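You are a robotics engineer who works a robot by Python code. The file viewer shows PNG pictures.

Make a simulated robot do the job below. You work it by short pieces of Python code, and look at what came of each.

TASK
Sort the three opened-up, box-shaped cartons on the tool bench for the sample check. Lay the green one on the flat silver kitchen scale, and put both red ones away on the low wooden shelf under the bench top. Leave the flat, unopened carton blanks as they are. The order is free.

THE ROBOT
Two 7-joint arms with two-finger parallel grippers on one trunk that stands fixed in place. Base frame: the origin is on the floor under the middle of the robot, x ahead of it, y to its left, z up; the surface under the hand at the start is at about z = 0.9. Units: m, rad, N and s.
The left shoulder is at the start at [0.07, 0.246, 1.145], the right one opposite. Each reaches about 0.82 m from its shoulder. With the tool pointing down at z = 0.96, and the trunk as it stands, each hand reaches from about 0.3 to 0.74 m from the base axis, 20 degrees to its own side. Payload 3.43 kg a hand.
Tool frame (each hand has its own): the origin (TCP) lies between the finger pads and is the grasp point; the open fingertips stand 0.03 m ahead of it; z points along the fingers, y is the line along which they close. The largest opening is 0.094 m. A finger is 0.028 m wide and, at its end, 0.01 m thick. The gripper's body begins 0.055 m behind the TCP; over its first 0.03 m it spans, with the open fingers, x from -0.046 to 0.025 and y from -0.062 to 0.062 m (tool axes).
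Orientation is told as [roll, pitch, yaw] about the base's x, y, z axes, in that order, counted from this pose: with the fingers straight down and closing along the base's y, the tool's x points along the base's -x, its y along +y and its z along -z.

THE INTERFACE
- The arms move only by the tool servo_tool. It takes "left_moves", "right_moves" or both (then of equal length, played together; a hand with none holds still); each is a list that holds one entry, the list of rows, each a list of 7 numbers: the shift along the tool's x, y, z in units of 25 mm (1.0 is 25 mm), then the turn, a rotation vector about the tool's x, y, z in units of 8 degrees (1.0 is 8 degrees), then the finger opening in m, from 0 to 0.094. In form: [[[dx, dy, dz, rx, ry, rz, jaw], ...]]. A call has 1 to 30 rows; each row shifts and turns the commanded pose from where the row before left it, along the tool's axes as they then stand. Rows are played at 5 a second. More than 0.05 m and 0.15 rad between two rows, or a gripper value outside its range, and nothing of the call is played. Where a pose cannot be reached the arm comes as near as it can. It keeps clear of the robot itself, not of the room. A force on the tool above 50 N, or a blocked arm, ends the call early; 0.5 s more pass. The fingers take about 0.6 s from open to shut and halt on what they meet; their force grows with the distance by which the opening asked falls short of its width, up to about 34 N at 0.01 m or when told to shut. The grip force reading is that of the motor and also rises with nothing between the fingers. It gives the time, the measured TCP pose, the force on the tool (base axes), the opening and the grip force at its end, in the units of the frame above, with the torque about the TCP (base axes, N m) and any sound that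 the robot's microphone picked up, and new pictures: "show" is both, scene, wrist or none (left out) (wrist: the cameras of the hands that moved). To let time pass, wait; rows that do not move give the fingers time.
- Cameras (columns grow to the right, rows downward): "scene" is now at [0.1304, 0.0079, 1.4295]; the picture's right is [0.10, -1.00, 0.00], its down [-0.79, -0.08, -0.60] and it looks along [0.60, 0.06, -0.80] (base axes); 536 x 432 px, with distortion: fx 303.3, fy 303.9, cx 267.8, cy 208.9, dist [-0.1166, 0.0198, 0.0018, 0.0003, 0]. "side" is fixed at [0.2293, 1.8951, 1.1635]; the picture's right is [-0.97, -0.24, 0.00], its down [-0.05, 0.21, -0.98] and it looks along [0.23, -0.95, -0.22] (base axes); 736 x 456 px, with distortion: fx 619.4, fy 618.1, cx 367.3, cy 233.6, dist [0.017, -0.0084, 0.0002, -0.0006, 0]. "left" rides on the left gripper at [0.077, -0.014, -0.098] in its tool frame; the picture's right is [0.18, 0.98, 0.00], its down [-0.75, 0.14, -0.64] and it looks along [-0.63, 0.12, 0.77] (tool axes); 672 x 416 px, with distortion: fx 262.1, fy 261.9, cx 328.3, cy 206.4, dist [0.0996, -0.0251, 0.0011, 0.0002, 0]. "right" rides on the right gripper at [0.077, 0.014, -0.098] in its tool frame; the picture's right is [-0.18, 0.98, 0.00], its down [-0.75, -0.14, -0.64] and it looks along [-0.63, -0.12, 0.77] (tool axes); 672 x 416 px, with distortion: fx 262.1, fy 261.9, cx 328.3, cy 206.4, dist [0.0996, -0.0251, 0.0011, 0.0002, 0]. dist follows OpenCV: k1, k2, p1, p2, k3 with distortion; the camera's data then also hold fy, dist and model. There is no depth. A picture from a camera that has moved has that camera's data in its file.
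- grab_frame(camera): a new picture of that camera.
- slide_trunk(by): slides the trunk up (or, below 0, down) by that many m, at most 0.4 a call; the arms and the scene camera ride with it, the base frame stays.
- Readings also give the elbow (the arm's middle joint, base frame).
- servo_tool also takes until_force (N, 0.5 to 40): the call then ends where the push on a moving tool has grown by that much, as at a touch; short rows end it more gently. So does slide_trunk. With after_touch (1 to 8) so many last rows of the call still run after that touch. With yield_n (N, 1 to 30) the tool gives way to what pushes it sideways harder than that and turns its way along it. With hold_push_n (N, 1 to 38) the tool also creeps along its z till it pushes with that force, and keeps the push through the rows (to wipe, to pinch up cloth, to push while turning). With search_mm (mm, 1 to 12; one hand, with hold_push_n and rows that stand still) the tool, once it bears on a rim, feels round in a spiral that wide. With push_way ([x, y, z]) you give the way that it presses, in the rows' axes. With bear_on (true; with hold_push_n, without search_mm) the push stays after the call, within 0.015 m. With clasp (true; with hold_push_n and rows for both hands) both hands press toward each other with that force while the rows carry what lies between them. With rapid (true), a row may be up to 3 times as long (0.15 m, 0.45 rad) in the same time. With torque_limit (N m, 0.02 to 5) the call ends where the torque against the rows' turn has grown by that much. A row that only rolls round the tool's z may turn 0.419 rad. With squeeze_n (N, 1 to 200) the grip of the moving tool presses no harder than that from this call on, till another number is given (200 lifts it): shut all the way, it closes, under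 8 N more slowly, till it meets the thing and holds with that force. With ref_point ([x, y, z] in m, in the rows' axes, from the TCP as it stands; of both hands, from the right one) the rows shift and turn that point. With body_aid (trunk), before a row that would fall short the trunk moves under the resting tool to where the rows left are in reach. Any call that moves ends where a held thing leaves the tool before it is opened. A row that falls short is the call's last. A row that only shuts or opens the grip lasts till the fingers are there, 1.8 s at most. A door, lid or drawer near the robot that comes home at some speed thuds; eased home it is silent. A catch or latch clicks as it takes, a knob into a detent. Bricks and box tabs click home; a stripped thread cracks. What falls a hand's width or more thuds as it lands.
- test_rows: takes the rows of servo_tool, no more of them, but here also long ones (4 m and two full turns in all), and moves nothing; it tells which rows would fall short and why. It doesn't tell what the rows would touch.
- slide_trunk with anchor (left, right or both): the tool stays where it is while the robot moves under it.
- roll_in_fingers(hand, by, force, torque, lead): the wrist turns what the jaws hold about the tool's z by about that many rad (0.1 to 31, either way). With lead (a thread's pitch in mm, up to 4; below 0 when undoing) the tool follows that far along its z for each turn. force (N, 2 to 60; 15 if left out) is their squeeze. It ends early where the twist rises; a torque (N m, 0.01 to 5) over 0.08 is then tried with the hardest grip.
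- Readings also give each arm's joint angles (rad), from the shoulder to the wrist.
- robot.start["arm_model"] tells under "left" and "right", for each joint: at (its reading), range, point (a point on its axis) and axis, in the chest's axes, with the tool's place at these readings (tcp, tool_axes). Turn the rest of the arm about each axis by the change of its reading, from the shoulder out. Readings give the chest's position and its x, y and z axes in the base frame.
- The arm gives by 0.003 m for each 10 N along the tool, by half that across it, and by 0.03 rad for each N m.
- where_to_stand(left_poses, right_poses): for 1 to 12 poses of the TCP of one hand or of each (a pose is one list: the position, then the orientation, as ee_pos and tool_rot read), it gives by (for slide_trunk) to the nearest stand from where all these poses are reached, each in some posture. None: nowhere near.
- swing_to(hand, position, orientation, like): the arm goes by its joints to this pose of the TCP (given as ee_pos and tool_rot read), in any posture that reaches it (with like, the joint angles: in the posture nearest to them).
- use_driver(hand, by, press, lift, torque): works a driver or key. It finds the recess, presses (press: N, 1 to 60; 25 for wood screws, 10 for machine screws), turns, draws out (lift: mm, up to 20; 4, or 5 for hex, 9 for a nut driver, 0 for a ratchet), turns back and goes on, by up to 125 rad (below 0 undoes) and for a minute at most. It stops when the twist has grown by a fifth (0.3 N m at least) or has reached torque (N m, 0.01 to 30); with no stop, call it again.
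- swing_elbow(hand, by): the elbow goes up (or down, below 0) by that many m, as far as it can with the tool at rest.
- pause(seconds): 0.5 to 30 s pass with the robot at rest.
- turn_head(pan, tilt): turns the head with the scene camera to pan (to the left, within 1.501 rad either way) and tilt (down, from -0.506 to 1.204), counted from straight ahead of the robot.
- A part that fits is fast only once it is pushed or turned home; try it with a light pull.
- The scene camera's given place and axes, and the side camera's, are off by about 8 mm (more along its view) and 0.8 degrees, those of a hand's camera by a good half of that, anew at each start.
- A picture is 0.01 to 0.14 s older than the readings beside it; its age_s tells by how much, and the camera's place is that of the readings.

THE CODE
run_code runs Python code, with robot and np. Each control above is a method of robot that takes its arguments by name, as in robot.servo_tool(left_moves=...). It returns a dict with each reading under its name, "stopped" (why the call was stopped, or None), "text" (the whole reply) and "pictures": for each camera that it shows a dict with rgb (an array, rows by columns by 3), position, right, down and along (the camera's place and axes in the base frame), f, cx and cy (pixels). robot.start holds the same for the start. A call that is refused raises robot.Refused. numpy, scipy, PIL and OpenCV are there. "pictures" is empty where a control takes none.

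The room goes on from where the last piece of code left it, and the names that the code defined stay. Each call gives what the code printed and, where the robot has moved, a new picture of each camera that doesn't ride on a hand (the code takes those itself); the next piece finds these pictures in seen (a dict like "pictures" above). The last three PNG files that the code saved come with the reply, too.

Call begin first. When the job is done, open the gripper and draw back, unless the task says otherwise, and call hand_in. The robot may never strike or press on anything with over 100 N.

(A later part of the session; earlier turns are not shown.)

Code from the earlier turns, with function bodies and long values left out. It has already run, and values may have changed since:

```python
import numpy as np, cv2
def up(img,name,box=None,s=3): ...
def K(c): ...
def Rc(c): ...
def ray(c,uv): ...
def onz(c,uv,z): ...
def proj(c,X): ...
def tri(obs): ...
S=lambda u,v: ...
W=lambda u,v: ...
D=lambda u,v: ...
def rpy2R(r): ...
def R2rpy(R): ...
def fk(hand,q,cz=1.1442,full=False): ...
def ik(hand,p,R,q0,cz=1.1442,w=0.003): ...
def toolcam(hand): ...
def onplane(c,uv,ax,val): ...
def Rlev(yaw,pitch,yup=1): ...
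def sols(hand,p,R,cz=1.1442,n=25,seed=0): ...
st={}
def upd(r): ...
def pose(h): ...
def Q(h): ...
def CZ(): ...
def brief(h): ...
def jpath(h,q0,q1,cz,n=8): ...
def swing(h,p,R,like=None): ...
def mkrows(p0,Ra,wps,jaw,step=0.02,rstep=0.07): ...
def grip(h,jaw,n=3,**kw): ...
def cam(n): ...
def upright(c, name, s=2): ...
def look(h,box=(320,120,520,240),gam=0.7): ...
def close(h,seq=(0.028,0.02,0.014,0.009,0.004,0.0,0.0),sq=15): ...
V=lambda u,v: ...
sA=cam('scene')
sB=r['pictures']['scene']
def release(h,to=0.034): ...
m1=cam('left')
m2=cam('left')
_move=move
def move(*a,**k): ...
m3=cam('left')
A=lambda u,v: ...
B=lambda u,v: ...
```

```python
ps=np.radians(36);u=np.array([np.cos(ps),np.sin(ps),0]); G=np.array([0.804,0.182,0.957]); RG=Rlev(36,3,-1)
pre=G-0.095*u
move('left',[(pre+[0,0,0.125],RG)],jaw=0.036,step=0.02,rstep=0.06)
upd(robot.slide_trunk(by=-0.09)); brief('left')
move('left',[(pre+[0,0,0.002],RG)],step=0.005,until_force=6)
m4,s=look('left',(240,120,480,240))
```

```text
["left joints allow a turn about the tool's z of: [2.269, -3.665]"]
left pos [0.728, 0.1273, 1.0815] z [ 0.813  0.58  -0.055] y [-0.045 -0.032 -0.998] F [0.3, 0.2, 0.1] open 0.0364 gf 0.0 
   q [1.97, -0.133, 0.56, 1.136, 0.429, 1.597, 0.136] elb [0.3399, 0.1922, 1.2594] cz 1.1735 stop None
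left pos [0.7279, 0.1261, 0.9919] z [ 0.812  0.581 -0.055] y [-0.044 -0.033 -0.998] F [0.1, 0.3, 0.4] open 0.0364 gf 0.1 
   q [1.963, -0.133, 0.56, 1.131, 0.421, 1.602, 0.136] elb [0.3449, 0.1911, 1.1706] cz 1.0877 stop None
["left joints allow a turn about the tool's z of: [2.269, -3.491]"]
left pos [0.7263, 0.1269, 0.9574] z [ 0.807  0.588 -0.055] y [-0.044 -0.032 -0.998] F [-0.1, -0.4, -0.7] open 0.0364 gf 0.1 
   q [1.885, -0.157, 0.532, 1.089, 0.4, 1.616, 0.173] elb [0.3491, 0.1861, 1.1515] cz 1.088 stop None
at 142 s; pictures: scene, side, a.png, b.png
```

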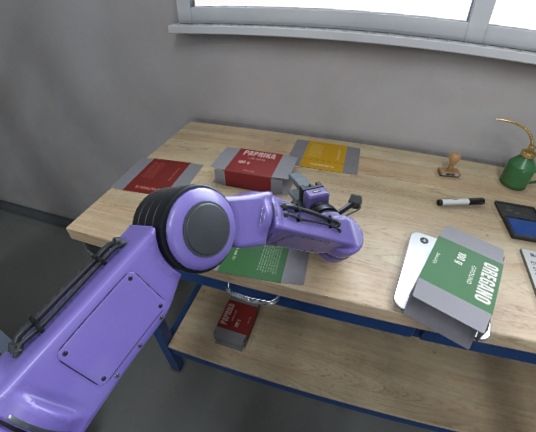

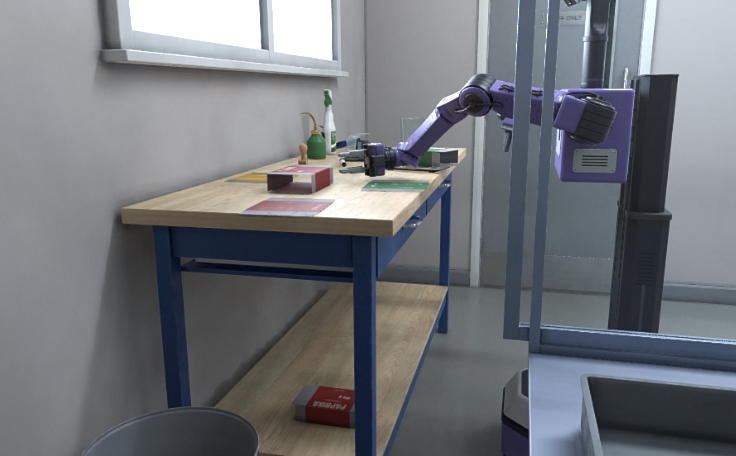

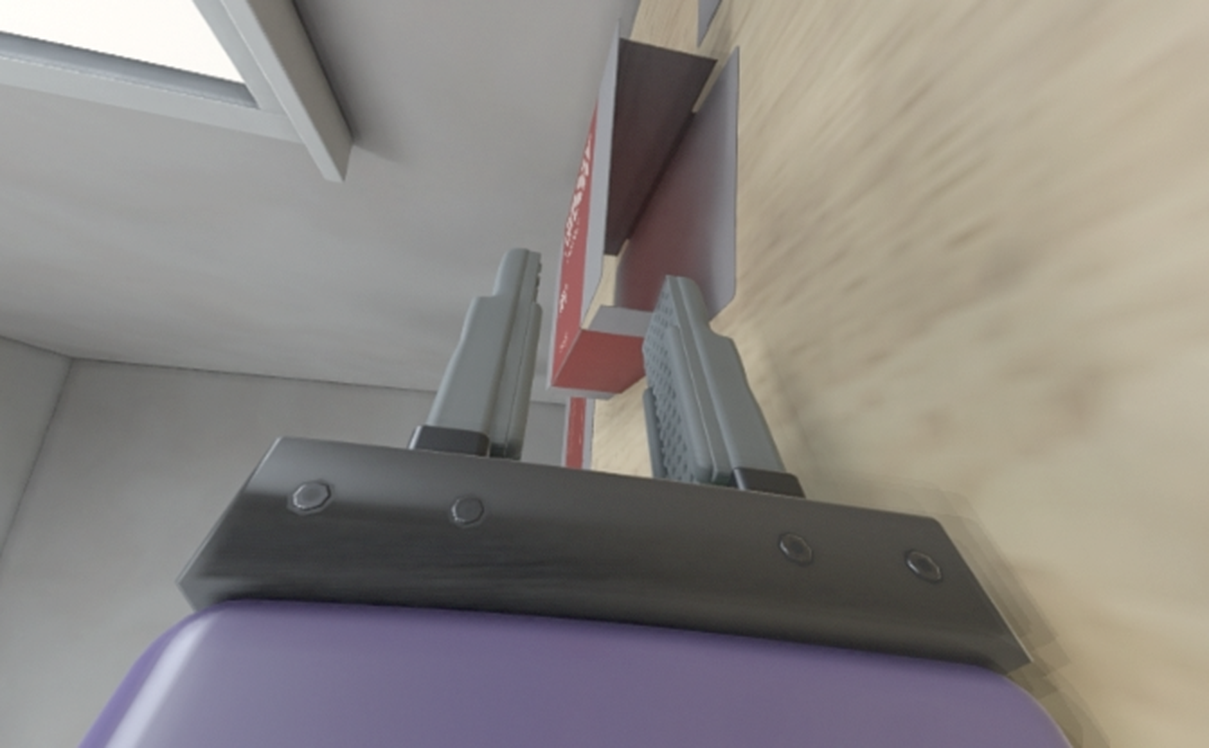

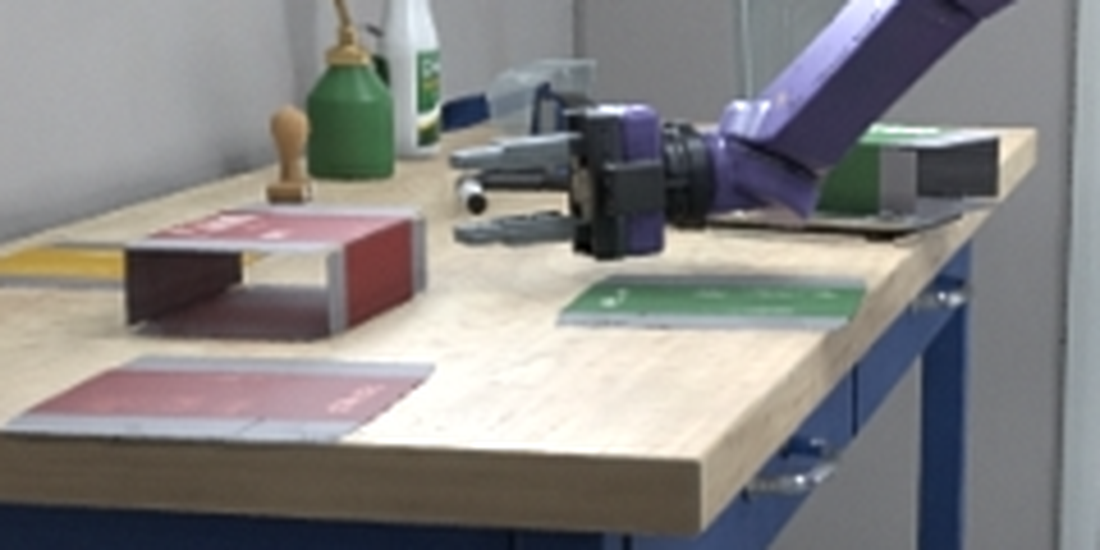

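```python
p,R=pose('left')
for t in ([-0.014,0.018,0.03],[0.014,0.018,0.03],[0.014,-0.018,0.03]): print((proj(m4,p+R@np.array(t))[0]+.5)*1.8)
print((proj(m4,[0.7612,0.1766,0.9477])[0]+.5)*1.8)
X,e=tri([(m3,A(640,648)),(m2,B(497,589)),(m4,V(602,307))]);print(X,e,R.T@(X-p))
move('left',[(G-0.045*u,RG)],step=0.006,until_force=6)
m5,s=look('left',(240,120,480,240))
```

```text
[637.9759 340.4378]
[661.0867 265.918 ]
[541.3128 245.034 ]
[600.6059 305.1219]
[0.7611 0.177  0.9473] [array([-0.2,  0.9]), array([ 0.6, -0.4]), array([-0.3, -0.7])] [-0.02    0.0069  0.0581]
["left joints allow a turn about the tool's z of: [3.316, -3.316]"]
left pos [0.7683, 0.1549, 0.9584] z [ 0.807  0.589 -0.043] y [-0.038 -0.02  -0.999] F [-0.6, 0.5, -0.3] open 0.0364 gf 0.1 
   q [1.766, -0.133, 0.534, 0.85, 0.401, 1.47, 0.133] elb [0.3588, 0.1957, 1.1171] cz 1.088 stop None
at 145 s; pictures: scene, side, a.png, b.png
```

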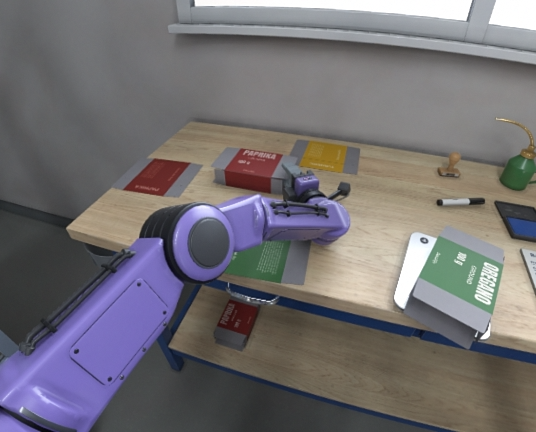

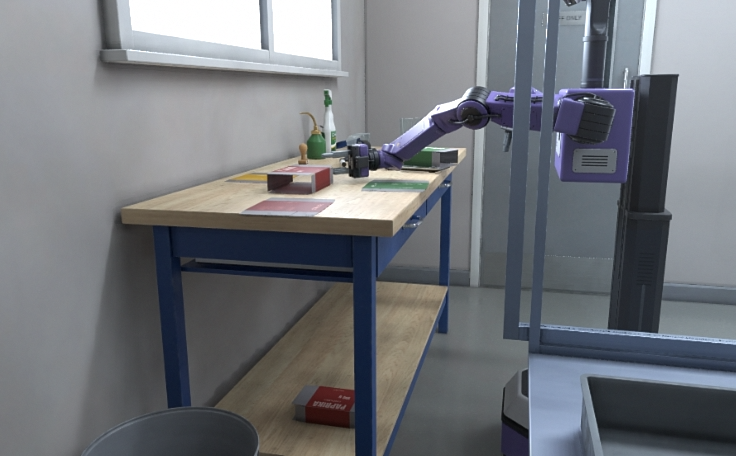

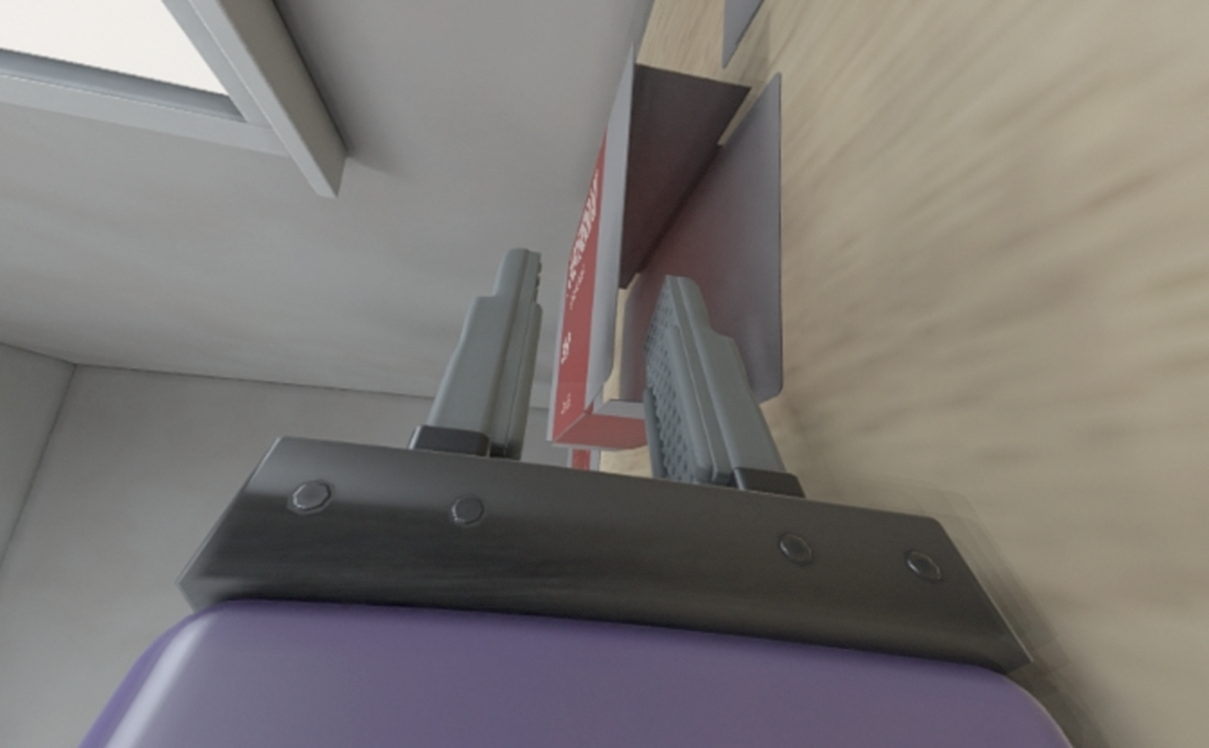

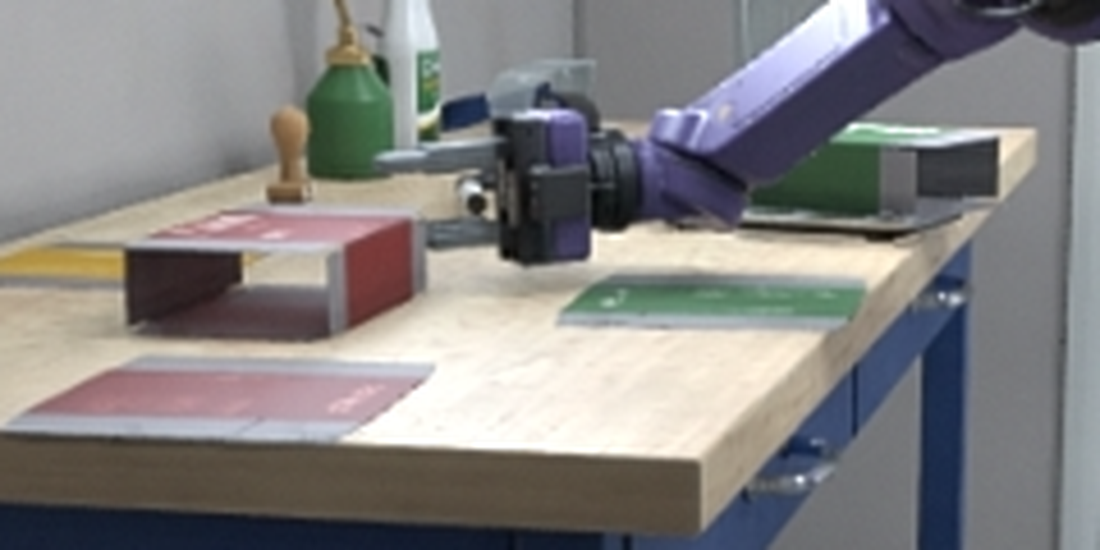

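```python
move('left',[(G+[0,0,0.001],RG)],step=0.005,until_force=6)
m6=cam('left'); up(m6['rgb'],'c.png',None,1.8)
close('left',sq=20)
p,R=pose('left')
move('left',[(p+[-0.003,0,0.025],None)],step=0.003)
m7,s=look('left',(240,120,480,240))
```

```text
["left joints allow a turn about the tool's z of: [3.142, -3.142]"]
left pos [0.8035, 0.1829, 0.9566] z [ 0.808  0.587 -0.058] y [-0.047 -0.033 -0.998] F [0.9, 0.1, -0.2] open 0.0364 gf 0.1 
   q [1.627, -0.133, 0.574, 0.552, 0.435, 1.285, 0.07] elb [0.3582, 0.1909, 1.0783] cz 1.088 stop None
left pos [0.8021, 0.1841, 0.9582] z [ 0.807  0.588 -0.051] y [-0.043 -0.027 -0.999] F [0.8, 0.0, 1.3] open 0.0041 gf 20.6 
   q [1.628, -0.131, 0.571, 0.557, 0.431, 1.288, 0.072] elb [0.3549, 0.1912, 1.0781] cz 1.088 stop None
["left joints allow a turn about the tool's z of: [3.142, -3.142]"]
left pos [0.8006, 0.1838, 0.9837] z [ 0.807  0.587 -0.059] y [-0.048 -0.035 -0.998] F [-0.7, 0.4, -0.2] open 0.004 gf 20.7 
   q [1.721, -0.101, 0.581, 0.665, 0.445, 1.316, 0.061] elb [0.3593, 0.1993, 1.1075] cz 1.088 stop None
at 152 s; pictures: scene, side, c.png, a.png, b.png
```

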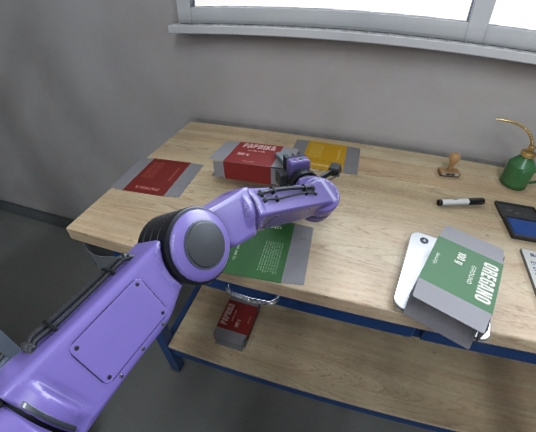

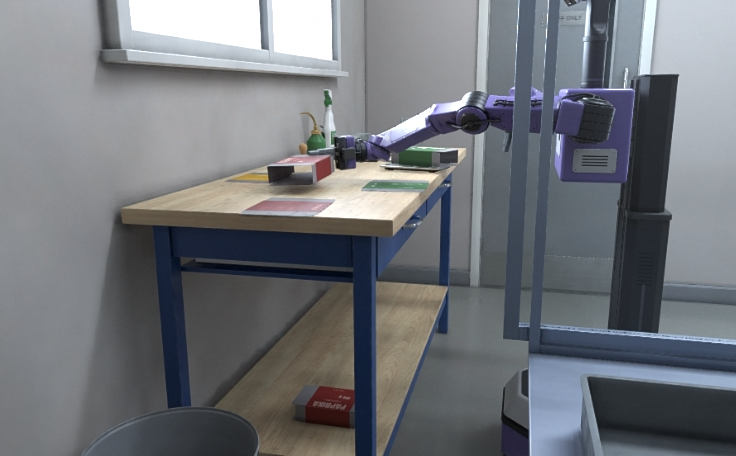

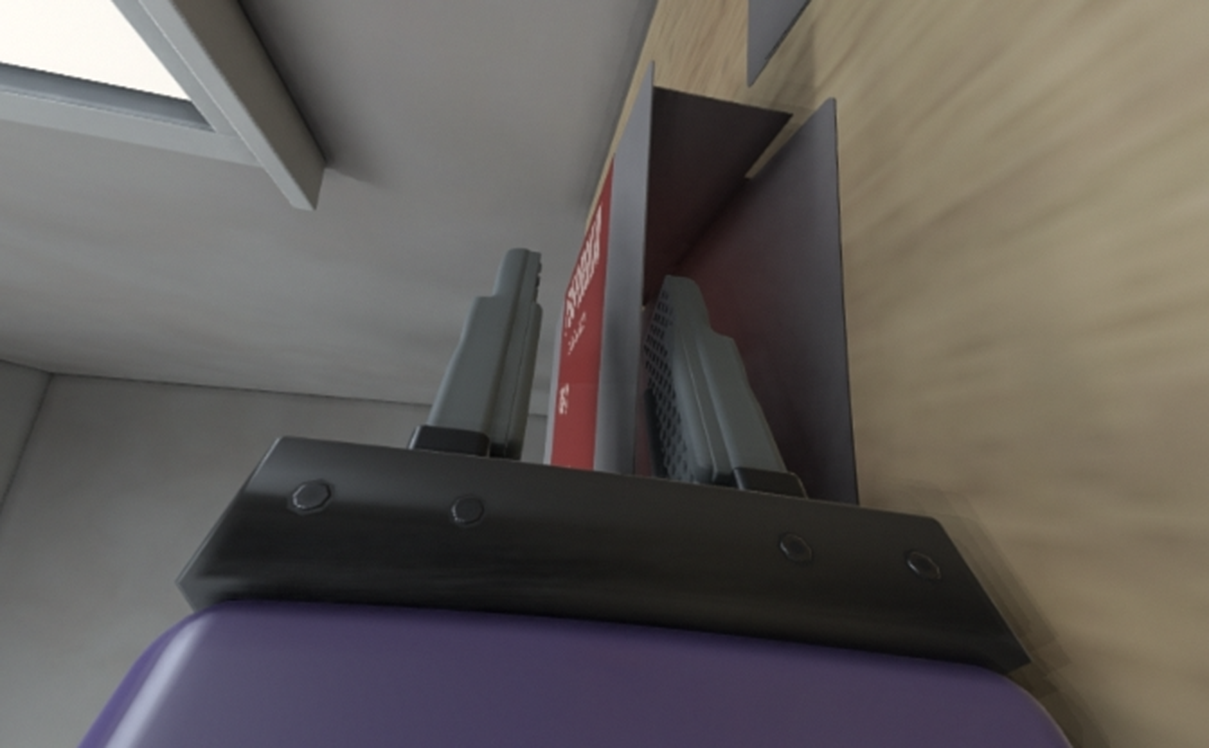

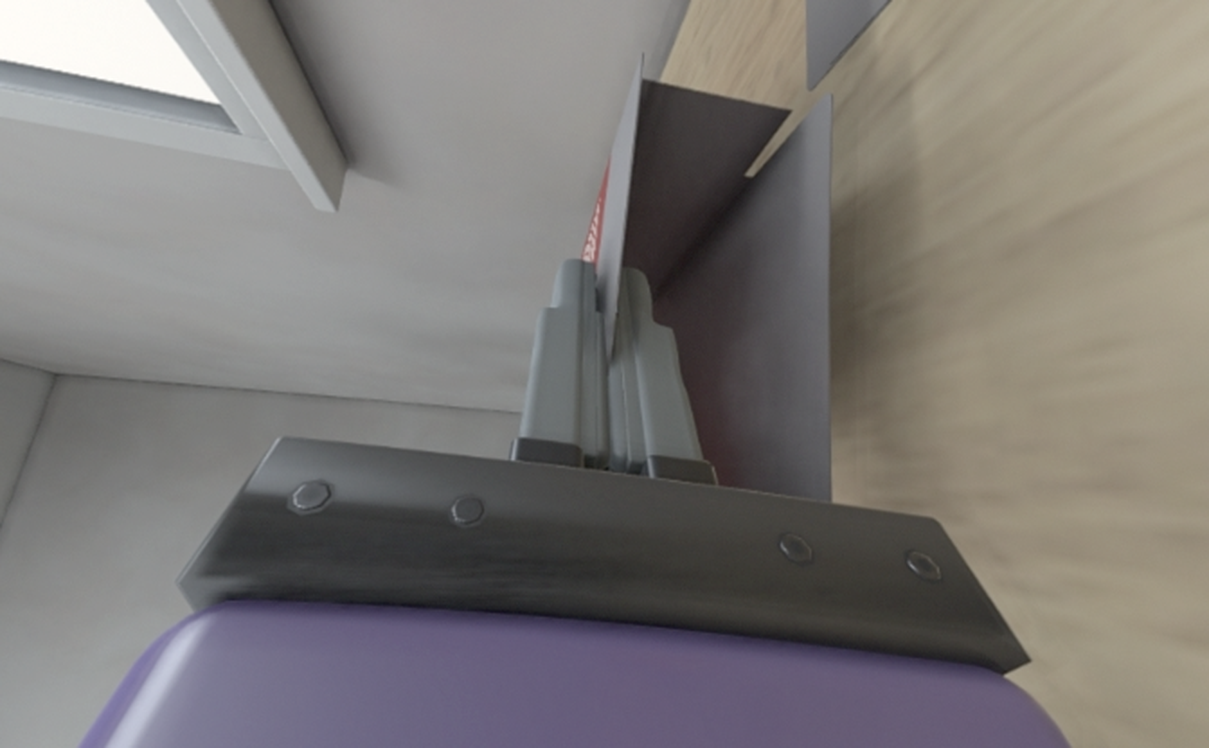

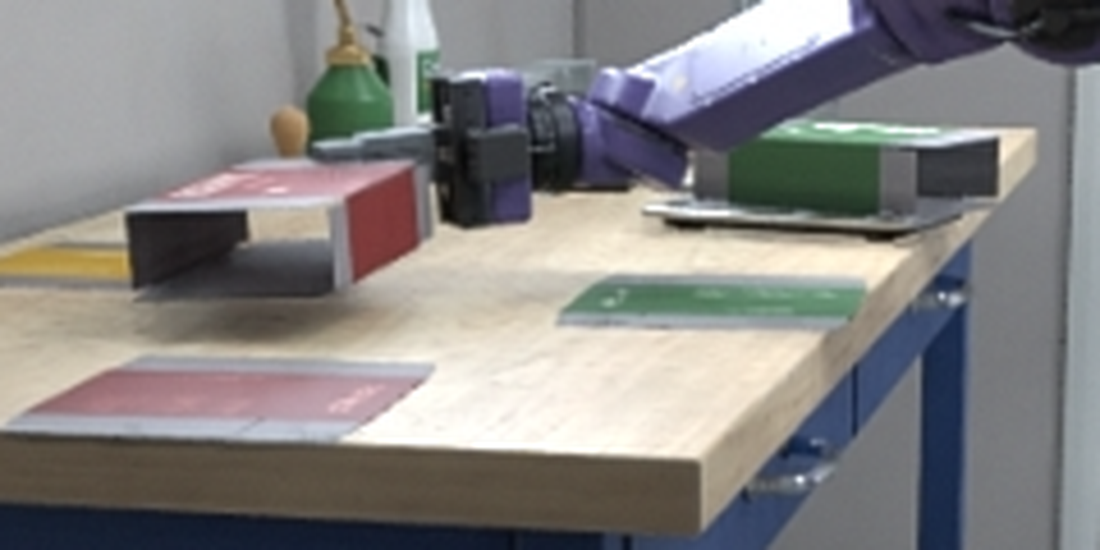

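```python
cor=np.array([[-0.044,0.006],[0.052,-0.064],[0.179,0.110],[0.083,0.180]])
def corners(p,yaw):
    a=np.radians(yaw);uu=np.array([np.cos(a),np.sin(a)]);nn=np.array([-uu[1],uu[0]])
    return np.array(p[:2])+cor[:,:1]*uu+cor[:,1:]*nn
q=Q('left')
seq=[([0.76,0.18,1.02],(30,3),1.088),([0.76,0.18,1.10],(30,3),1.168),([0.66,0.25,1.03],(5,3),1.168),([0.45,0.30,1.01],(-40,3),1.168),([0.245,0.25,0.985],(-85,3),1.168),([0.245,0.25,0.46],(-85,3),0.645),([0.43,0.2,0.44],(-65,2),0.645),([0.62,0.1,0.42],(-54,2),0.645),([0.62,0.1,0.30],(-54,2),0.575),([0.57,0.17,0.30],(-54,2),0.575)]
for p,(y,pt),cz in seq:
    q,e=ik('left',np.array(p),Rlev(y,pt,-1),q,cz); C=corners(p,y); pts=fk('left',q,cz,True)[2]
    print(p,q.round(2),round(e,4),'el',pts[3].round(2),'wr',pts[5].round(2),'x',C[:,0].min().round(3),C[:,0].max().round(3),'y',C[:,1].min().round(3),C[:,1].max().round(3))
print('handle',tri([(sA,W(440,268)),(sB,W(405,172))]), tri([(sA,W(385,256)),(sB,W(330,165))]))
move('left',[([0.77,0.18,1.01],Rlev(33,3,-1))],step=0.01)
upd(robot.slide_trunk(by=0.08)); brief('left')
move('left',[([0.66,0.25,1.04],Rlev(5,3,-1))],step=0.015,rstep=0.05)
m8=cam('left'); up(m8['rgb'],'a.png',None,1.5)
```

```text
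[0.76, 0.18, 1.02] [2.01 0.03 0.57 1.17 0.35 1.39 0.2 ] 0.0001 el [0.34 0.24 1.19] wr [0.6  0.09 1.03] x 0.719 0.86 y 0.151 0.377
[0.76, 0.18, 1.1] [2.01 0.03 0.57 1.17 0.35 1.39 0.2 ] 0.0 el [0.34 0.24 1.27] wr [0.6  0.09 1.11] x 0.719 0.86 y 0.151 0.377
[0.66, 0.25, 1.03] [ 2.18  0.47  0.36  1.86 -0.42  1.33  0.65] 0.0001 el [0.3  0.37 1.3 ] wr [0.47 0.23 1.04] x 0.616 0.829 y 0.191 0.437
[0.45, 0.3, 1.01] [ 2.51  0.53 -0.47  2.24 -1.91  1.69  1.15] 0.0001 el [0.23 0.4  1.35] wr [0.3  0.42 1.02] x 0.42 0.658 y 0.218 0.385
[0.245, 0.25, 0.985] [ 2.34  0.46 -0.62  2.35 -2.83  1.93  0.77] 0.0115 el [0.27 0.39 1.33] wr [0.23 0.43 0.99] x 0.186 0.432 y 0.081 0.294
[0.245, 0.25, 0.46] [ 2.32  0.46 -0.62  2.34 -2.83  1.94  0.76] 0.011 el [0.27 0.39 0.8 ] wr [0.23 0.43 0.47] x 0.186 0.432 y 0.081 0.294
[0.43, 0.2, 0.44] [ 2.17  0.26 -0.27  2.09 -2.15  1.97  0.98] 0.0 el [0.32 0.33 0.78] wr [0.35 0.37 0.45] x 0.394 0.628 y 0.084 0.242
[0.62, 0.1, 0.42] [ 1.94  0.02 -0.    1.54 -1.47  1.56  1.45] 0.0001 el [0.35 0.25 0.72] wr [0.51 0.25 0.43] x 0.599 0.814 y 0.02 0.139
[0.62, 0.1, 0.3] [ 1.78  0.02  0.    1.41 -1.48  1.58  1.41] 0.0 el [0.36 0.25 0.61] wr [0.51 0.25 0.31] x 0.599 0.814 y 0.02 0.139
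[0.57, 0.17, 0.3] [ 1.85  0.18 -0.06  1.6  -1.68  1.74  1.26] 0.0 el [0.35 0.3  0.62] wr [0.46 0.32 0.31] x 0.549 0.764 y 0.09 0.209
handle (array([0.4964, 0.1768, 0.8048]), [array([ 0.3, -0. ]), array([-0.5,  0. ])]) (array([0.5014, 0.2309, 0.8054]), [array([-0.2,  0.1]), array([ 0.2, -0.1])])
["left joints allow a turn about the tool's z of: [3.316, -3.491]"]
left pos [0.7711, 0.1803, 1.0084] z [ 0.835  0.547 -0.054] y [-0.043 -0.032 -0.999] F [-0.7, -0.3, 0.0] open 0.004 gf 20.8 
   q [1.936, -0.016, 0.559, 1.044, 0.393, 1.4, 0.161] elb [0.3477, 0.2255, 1.1639] cz 1.0871 stop None
left pos [0.7699, 0.1803, 1.088] z [ 0.837  0.545 -0.055] y [-0.044 -0.032 -0.998] F [0.2, -0.2, -0.7] open 0.004 gf 20.7 
   q [1.934, -0.007, 0.572, 1.045, 0.377, 1.405, 0.152] elb [0.3507, 0.2288, 1.244] cz 1.1668 stop None
["left joints allow a turn about the tool's z of: [1.92, -3.665]"]
left pos [0.6592, 0.2514, 1.0408] z [ 0.995  0.084 -0.048] y [-0.048 -0.004 -0.999] F [-0.4, -0.4, -0.5] open 0.004 gf 21.1 
   q [2.243, 0.421, 0.311, 1.881, -0.386, 1.311, 0.707] elb [0.2975, 0.3559, 1.3078] cz 1.1667 stop None
at 157 s; pictures: scene, side, a.png
```

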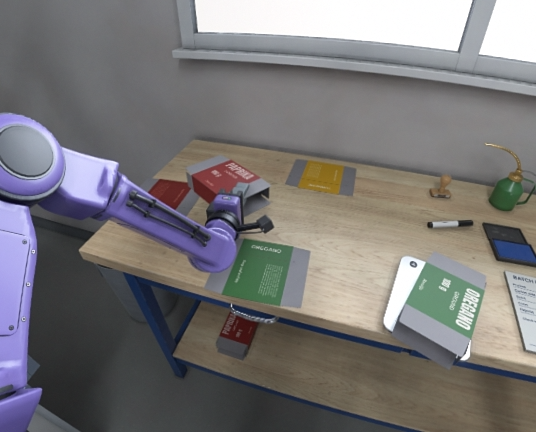

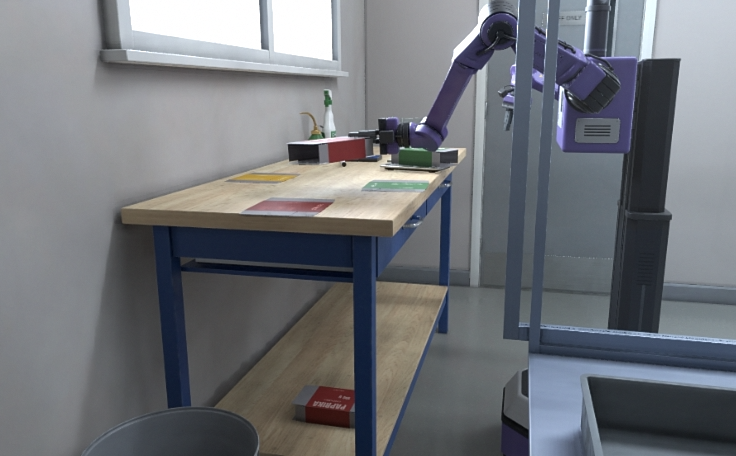

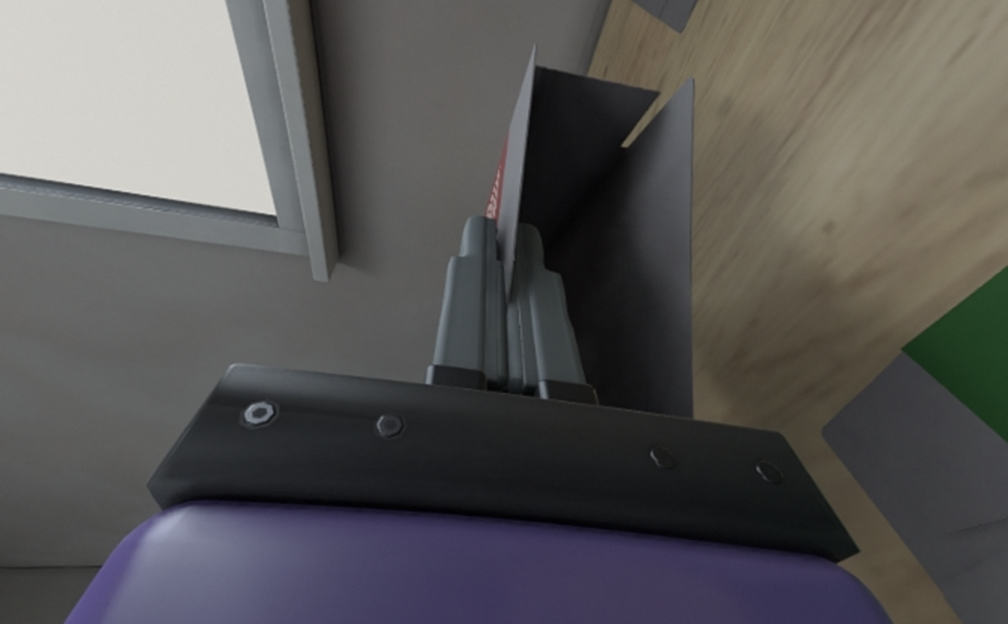

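```python
move('left',[([0.46,0.30,1.02],Rlev(-40,2,-1))],step=0.015,rstep=0.05)
move('left',[([0.32,0.26,1.005],Rlev(-66,2,-1)),([0.242,0.23,0.975],Rlev(-82,2,-1))],step=0.015,rstep=0.05)
print(corners(pose('left')[0],-82))
r=upd(robot.turn_head(pan=0.25,tilt=1.05)); sD=r['pictures']['scene']
up(sD['rgb'],'a.png',None,2)
s=cam('side'); up(s['rgb'],'b.png',(380,100,620,260),4)
```

```text
["left joints allow a turn about the tool's z of: [4.363, -1.745]"]
left pos [0.4602, 0.3026, 1.0221] z [ 0.766 -0.641 -0.043] y [-0.032  0.029 -0.999] F [0.3, -0.6, 0.3] open 0.004 gf 21.2 
   q [2.719, 0.798, -0.468, 2.225, -1.939, 1.316, 1.304] elb [0.1733, 0.4608, 1.3314] cz 1.1667 stop None
["left joints allow a turn about the tool's z of: [4.014, -2.618]"]
left pos [0.2435, 0.2295, 0.972] z [ 0.141 -0.99  -0.029] y [-0.003  0.029 -1.   ] F [-0.3, -0.4, -0.2] open 0.004 gf 20.8 
   q [2.505, 0.757, -0.632, 2.368, -2.84, 1.618, 1.033] elb [0.2075, 0.4575, 1.3108] cz 1.165 stop None
[[0.2433 0.2739]
 [0.1874 0.1691]
 [0.3773 0.0676]
 [0.4333 0.1724]]
at 166 s; pictures: scene, side, a.png, b.png
```

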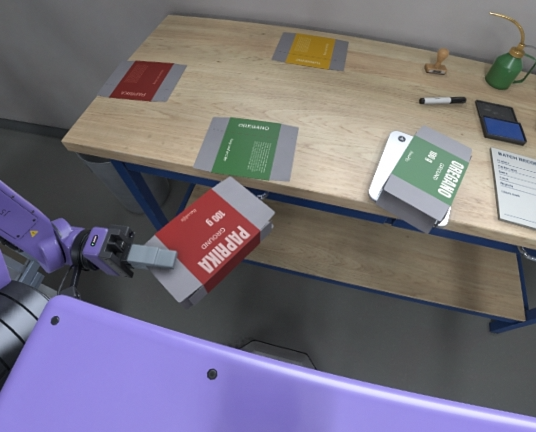

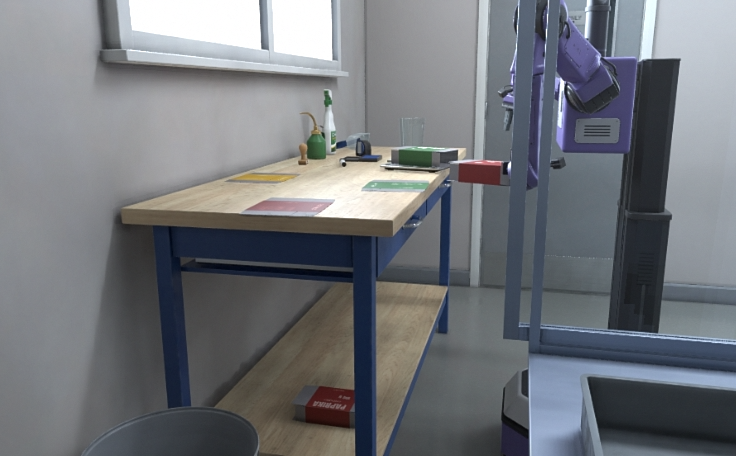

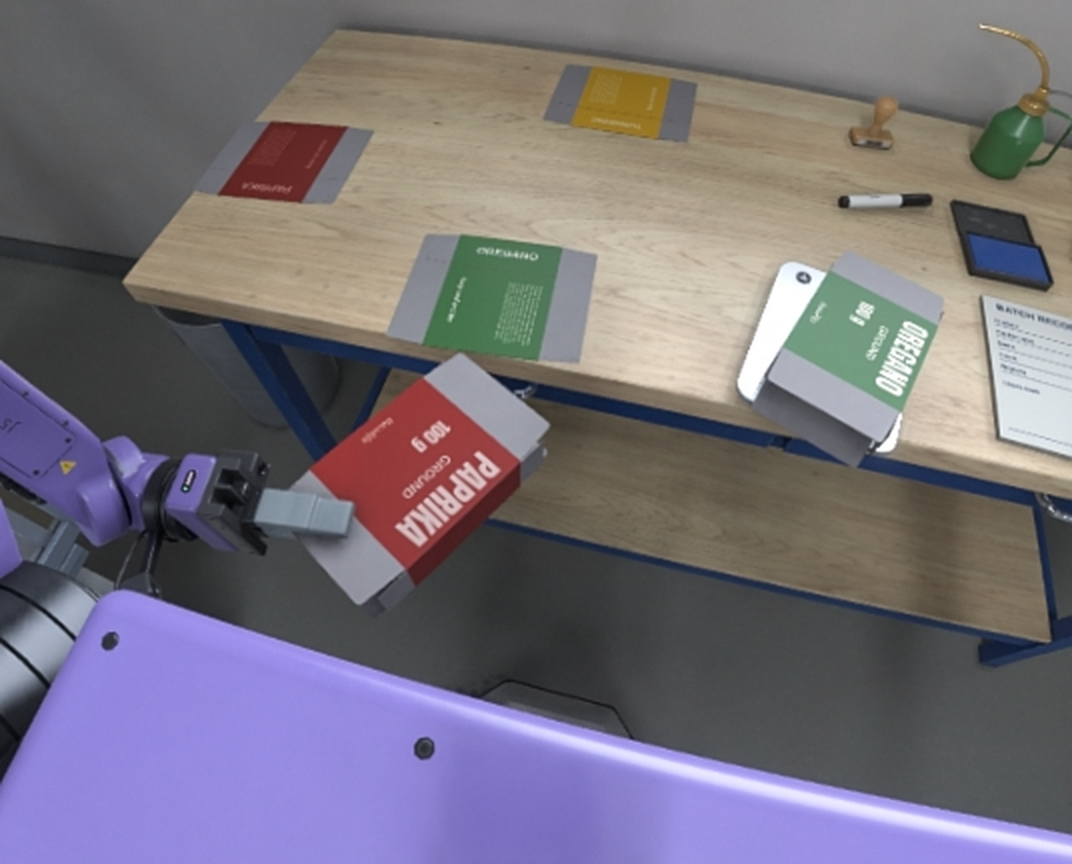

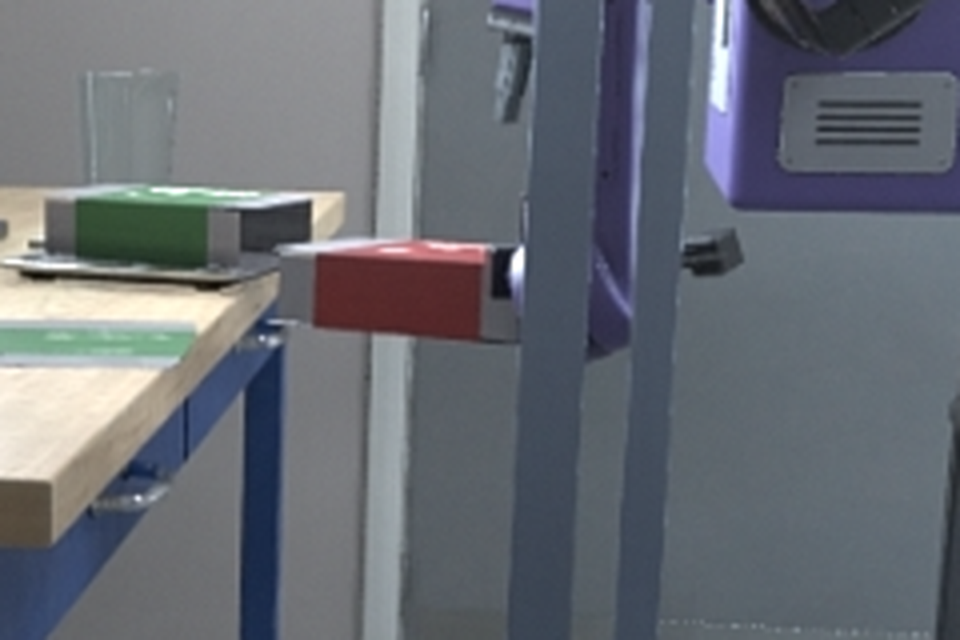

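```python
print(tri([(sD,W(461,352)),(s,(380+275/4-.5,100+254/4-.5))]))
upd(robot.slide_trunk(by=-0.11,until_force=5)); brief('left')
if not st['stopped']:
    upd(robot.slide_trunk(by=-0.39)); brief('left')
r=upd(robot.turn_head(pan=0.2,tilt=0.8))
```

```text
(array([0.4244, 0.1696, 0.9787]), [array([-0.4,  2.2]), array([-1.2, -0.8])])
left pos [0.243, 0.2299, 0.8632] z [ 0.139 -0.99  -0.029] y [-0.003  0.029 -1.   ] F [-0.2, -0.1, -0.7] open 0.004 gf 20.9 
   q [2.506, 0.77, -0.632, 2.363, -2.843, 1.607, 1.044] elb [0.2054, 0.461, 1.2007] cz 1.0577 stop None
left pos [0.2423, 0.2291, 0.4726] z [ 0.141 -0.99  -0.029] y [-0.003  0.029 -1.   ] F [1.3, -0.3, 0.5] open 0.004 gf 20.8 
   q [2.512, 0.761, -0.637, 2.37, -2.841, 1.613, 1.04] elb [0.2042, 0.4609, 0.8099] cz 0.6662 stop None
at 180 s; pictures: scene, side
```

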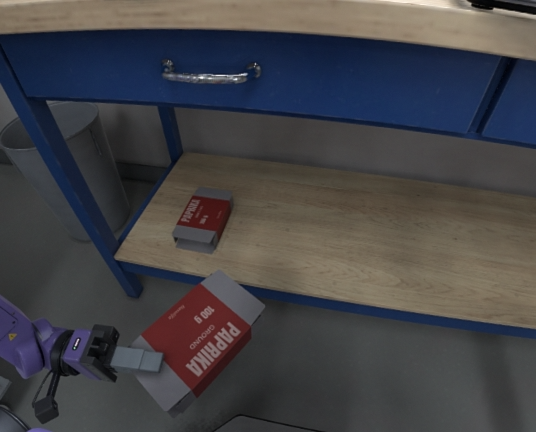

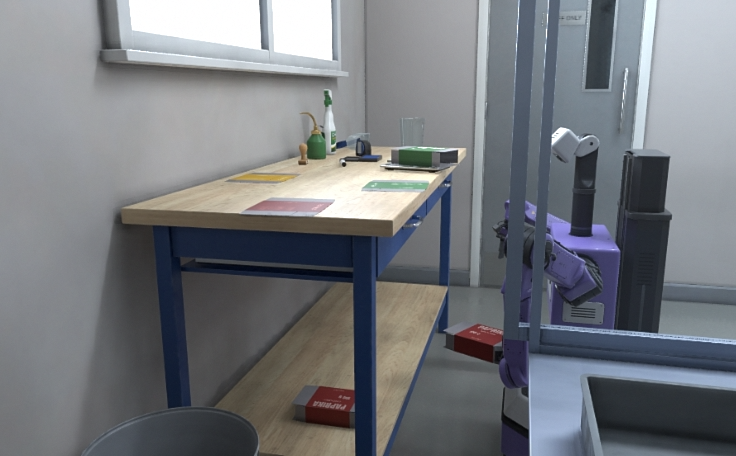

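```python
move('left',[([0.43,0.19,0.465],Rlev(-64,2,-1))],step=0.015,rstep=0.05)
upd(robot.slide_trunk(by=-0.08)); brief('left')
move('left',[([0.625,0.09,0.375],Rlev(-54,2,-1)),([0.628,0.09,0.335],None)],step=0.015,rstep=0.05)
m9,s=look('left',(250,280,500,456))
```

```text
["left joints allow a turn about the tool's z of: [4.887, -2.443]"]
left pos [0.4303, 0.1903, 0.4643] z [ 0.437 -0.899 -0.035] y [-0.015  0.031 -0.999] F [0.9, 0.5, -0.5] open 0.004 gf 20.6 
   q [2.283, 0.714, -0.098, 2.128, -2.169, 1.398, 1.243] elb [0.2555, 0.4366, 0.7845] cz 0.6664 stop None
left pos [0.4303, 0.1894, 0.3864] z [ 0.437 -0.899 -0.035] y [-0.015  0.031 -0.999] F [0.3, 0.1, 0.1] open 0.004 gf 21.2 
   q [2.281, 0.712, -0.098, 2.128, -2.168, 1.4, 1.241] elb [0.2555, 0.4391, 0.7051] cz 0.5864 stop None
["left joints allow a turn about the tool's z of: [4.538, -1.571]"]
left pos [0.6295, 0.0906, 0.3346] z [ 0.586 -0.81  -0.039] y [-0.017  0.036 -0.999] F [0.3, -0.3, -1.1] open 0.004 gf 20.6 
   q [1.801, 0.3, 0.325, 1.442, -1.635, 1.237, 1.442] elb [0.3475, 0.3204, 0.6206] cz 0.5836 stop None
at 188 s; pictures: scene, side, a.png, b.png
```

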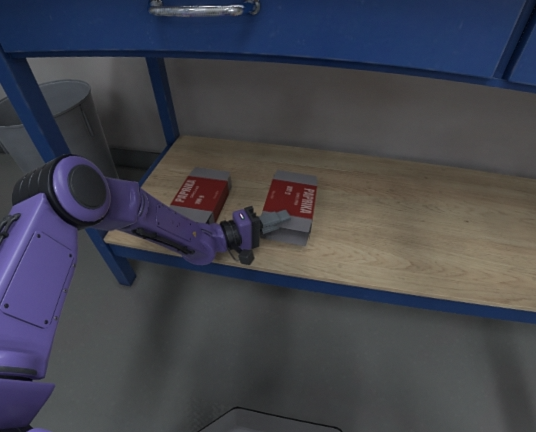

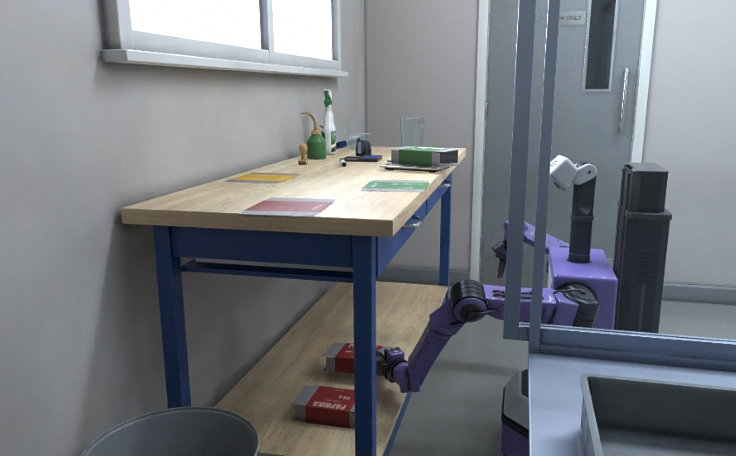

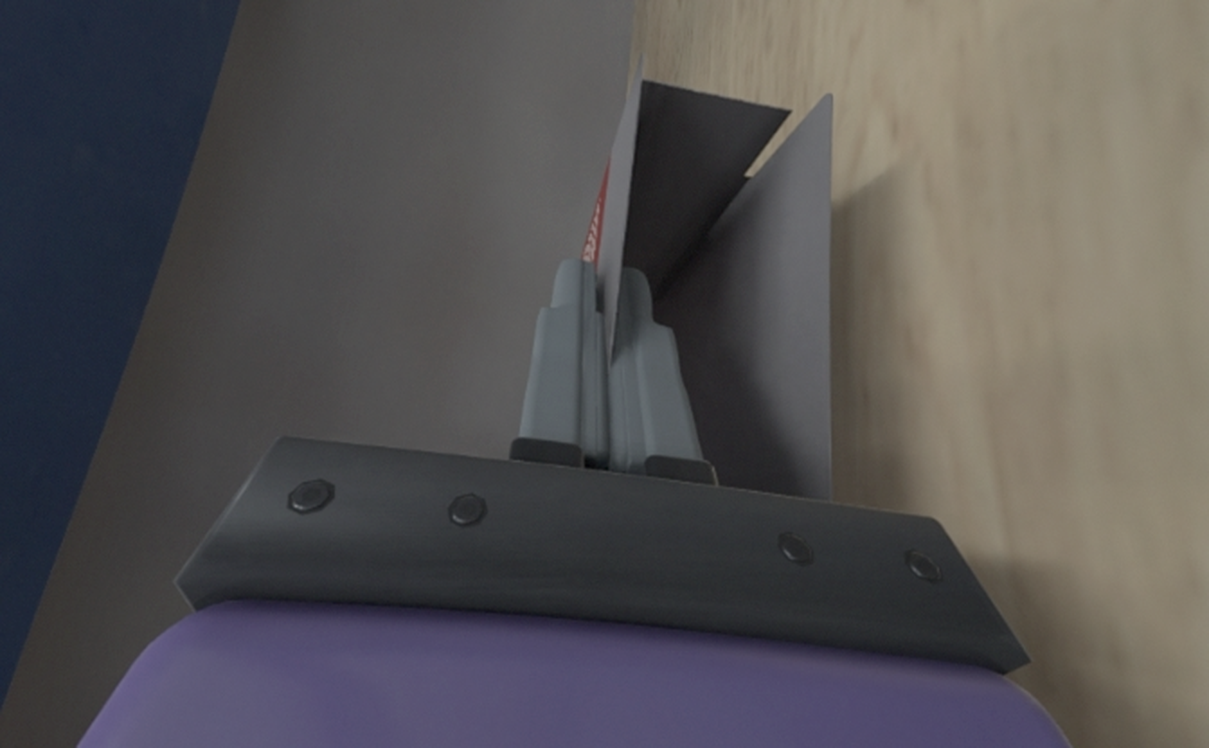

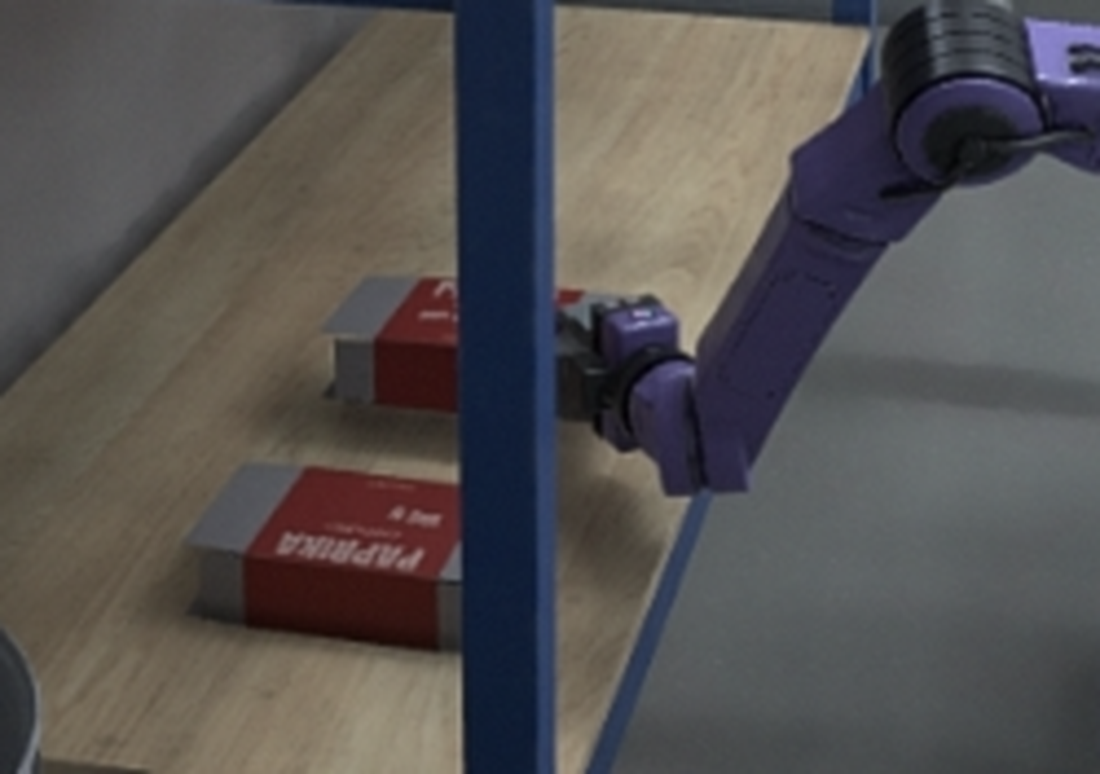

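```python
move('left',[([0.628,0.09,0.300],Rlev(-54,2,-1))],step=0.0015,until_force=2.5)
r=upd(robot.pause(seconds=0.6));brief('left')
m10,s=look('left',(250,300,480,456))
```

```text
["left joints allow a turn about the tool's z of: [4.538, -1.571]"]
left pos [0.6251, 0.0902, 0.3011] z [ 0.587 -0.809 -0.03 ] y [-0.018  0.024 -1.   ] F [-0.3, 0.8, 0.4] open 0.0044 gf 20.7 
   q [1.695, 0.279, 0.332, 1.356, -1.653, 1.285, 1.421] elb [0.3553, 0.3159, 0.5909] cz 0.5836 stop None
left pos [0.6252, 0.0902, 0.3008] z [ 0.587 -0.809 -0.03 ] y [-0.018  0.024 -1.   ] F [0.2, 0.4, 0.6] open 0.0044 gf 20.8 
   q [1.695, 0.278, 0.332, 1.354, -1.653, 1.285, 1.422] elb [0.3569, 0.3141, 0.59] cz 0.5836 stop None
at 194 s; pictures: scene, side, a.png, b.png
```

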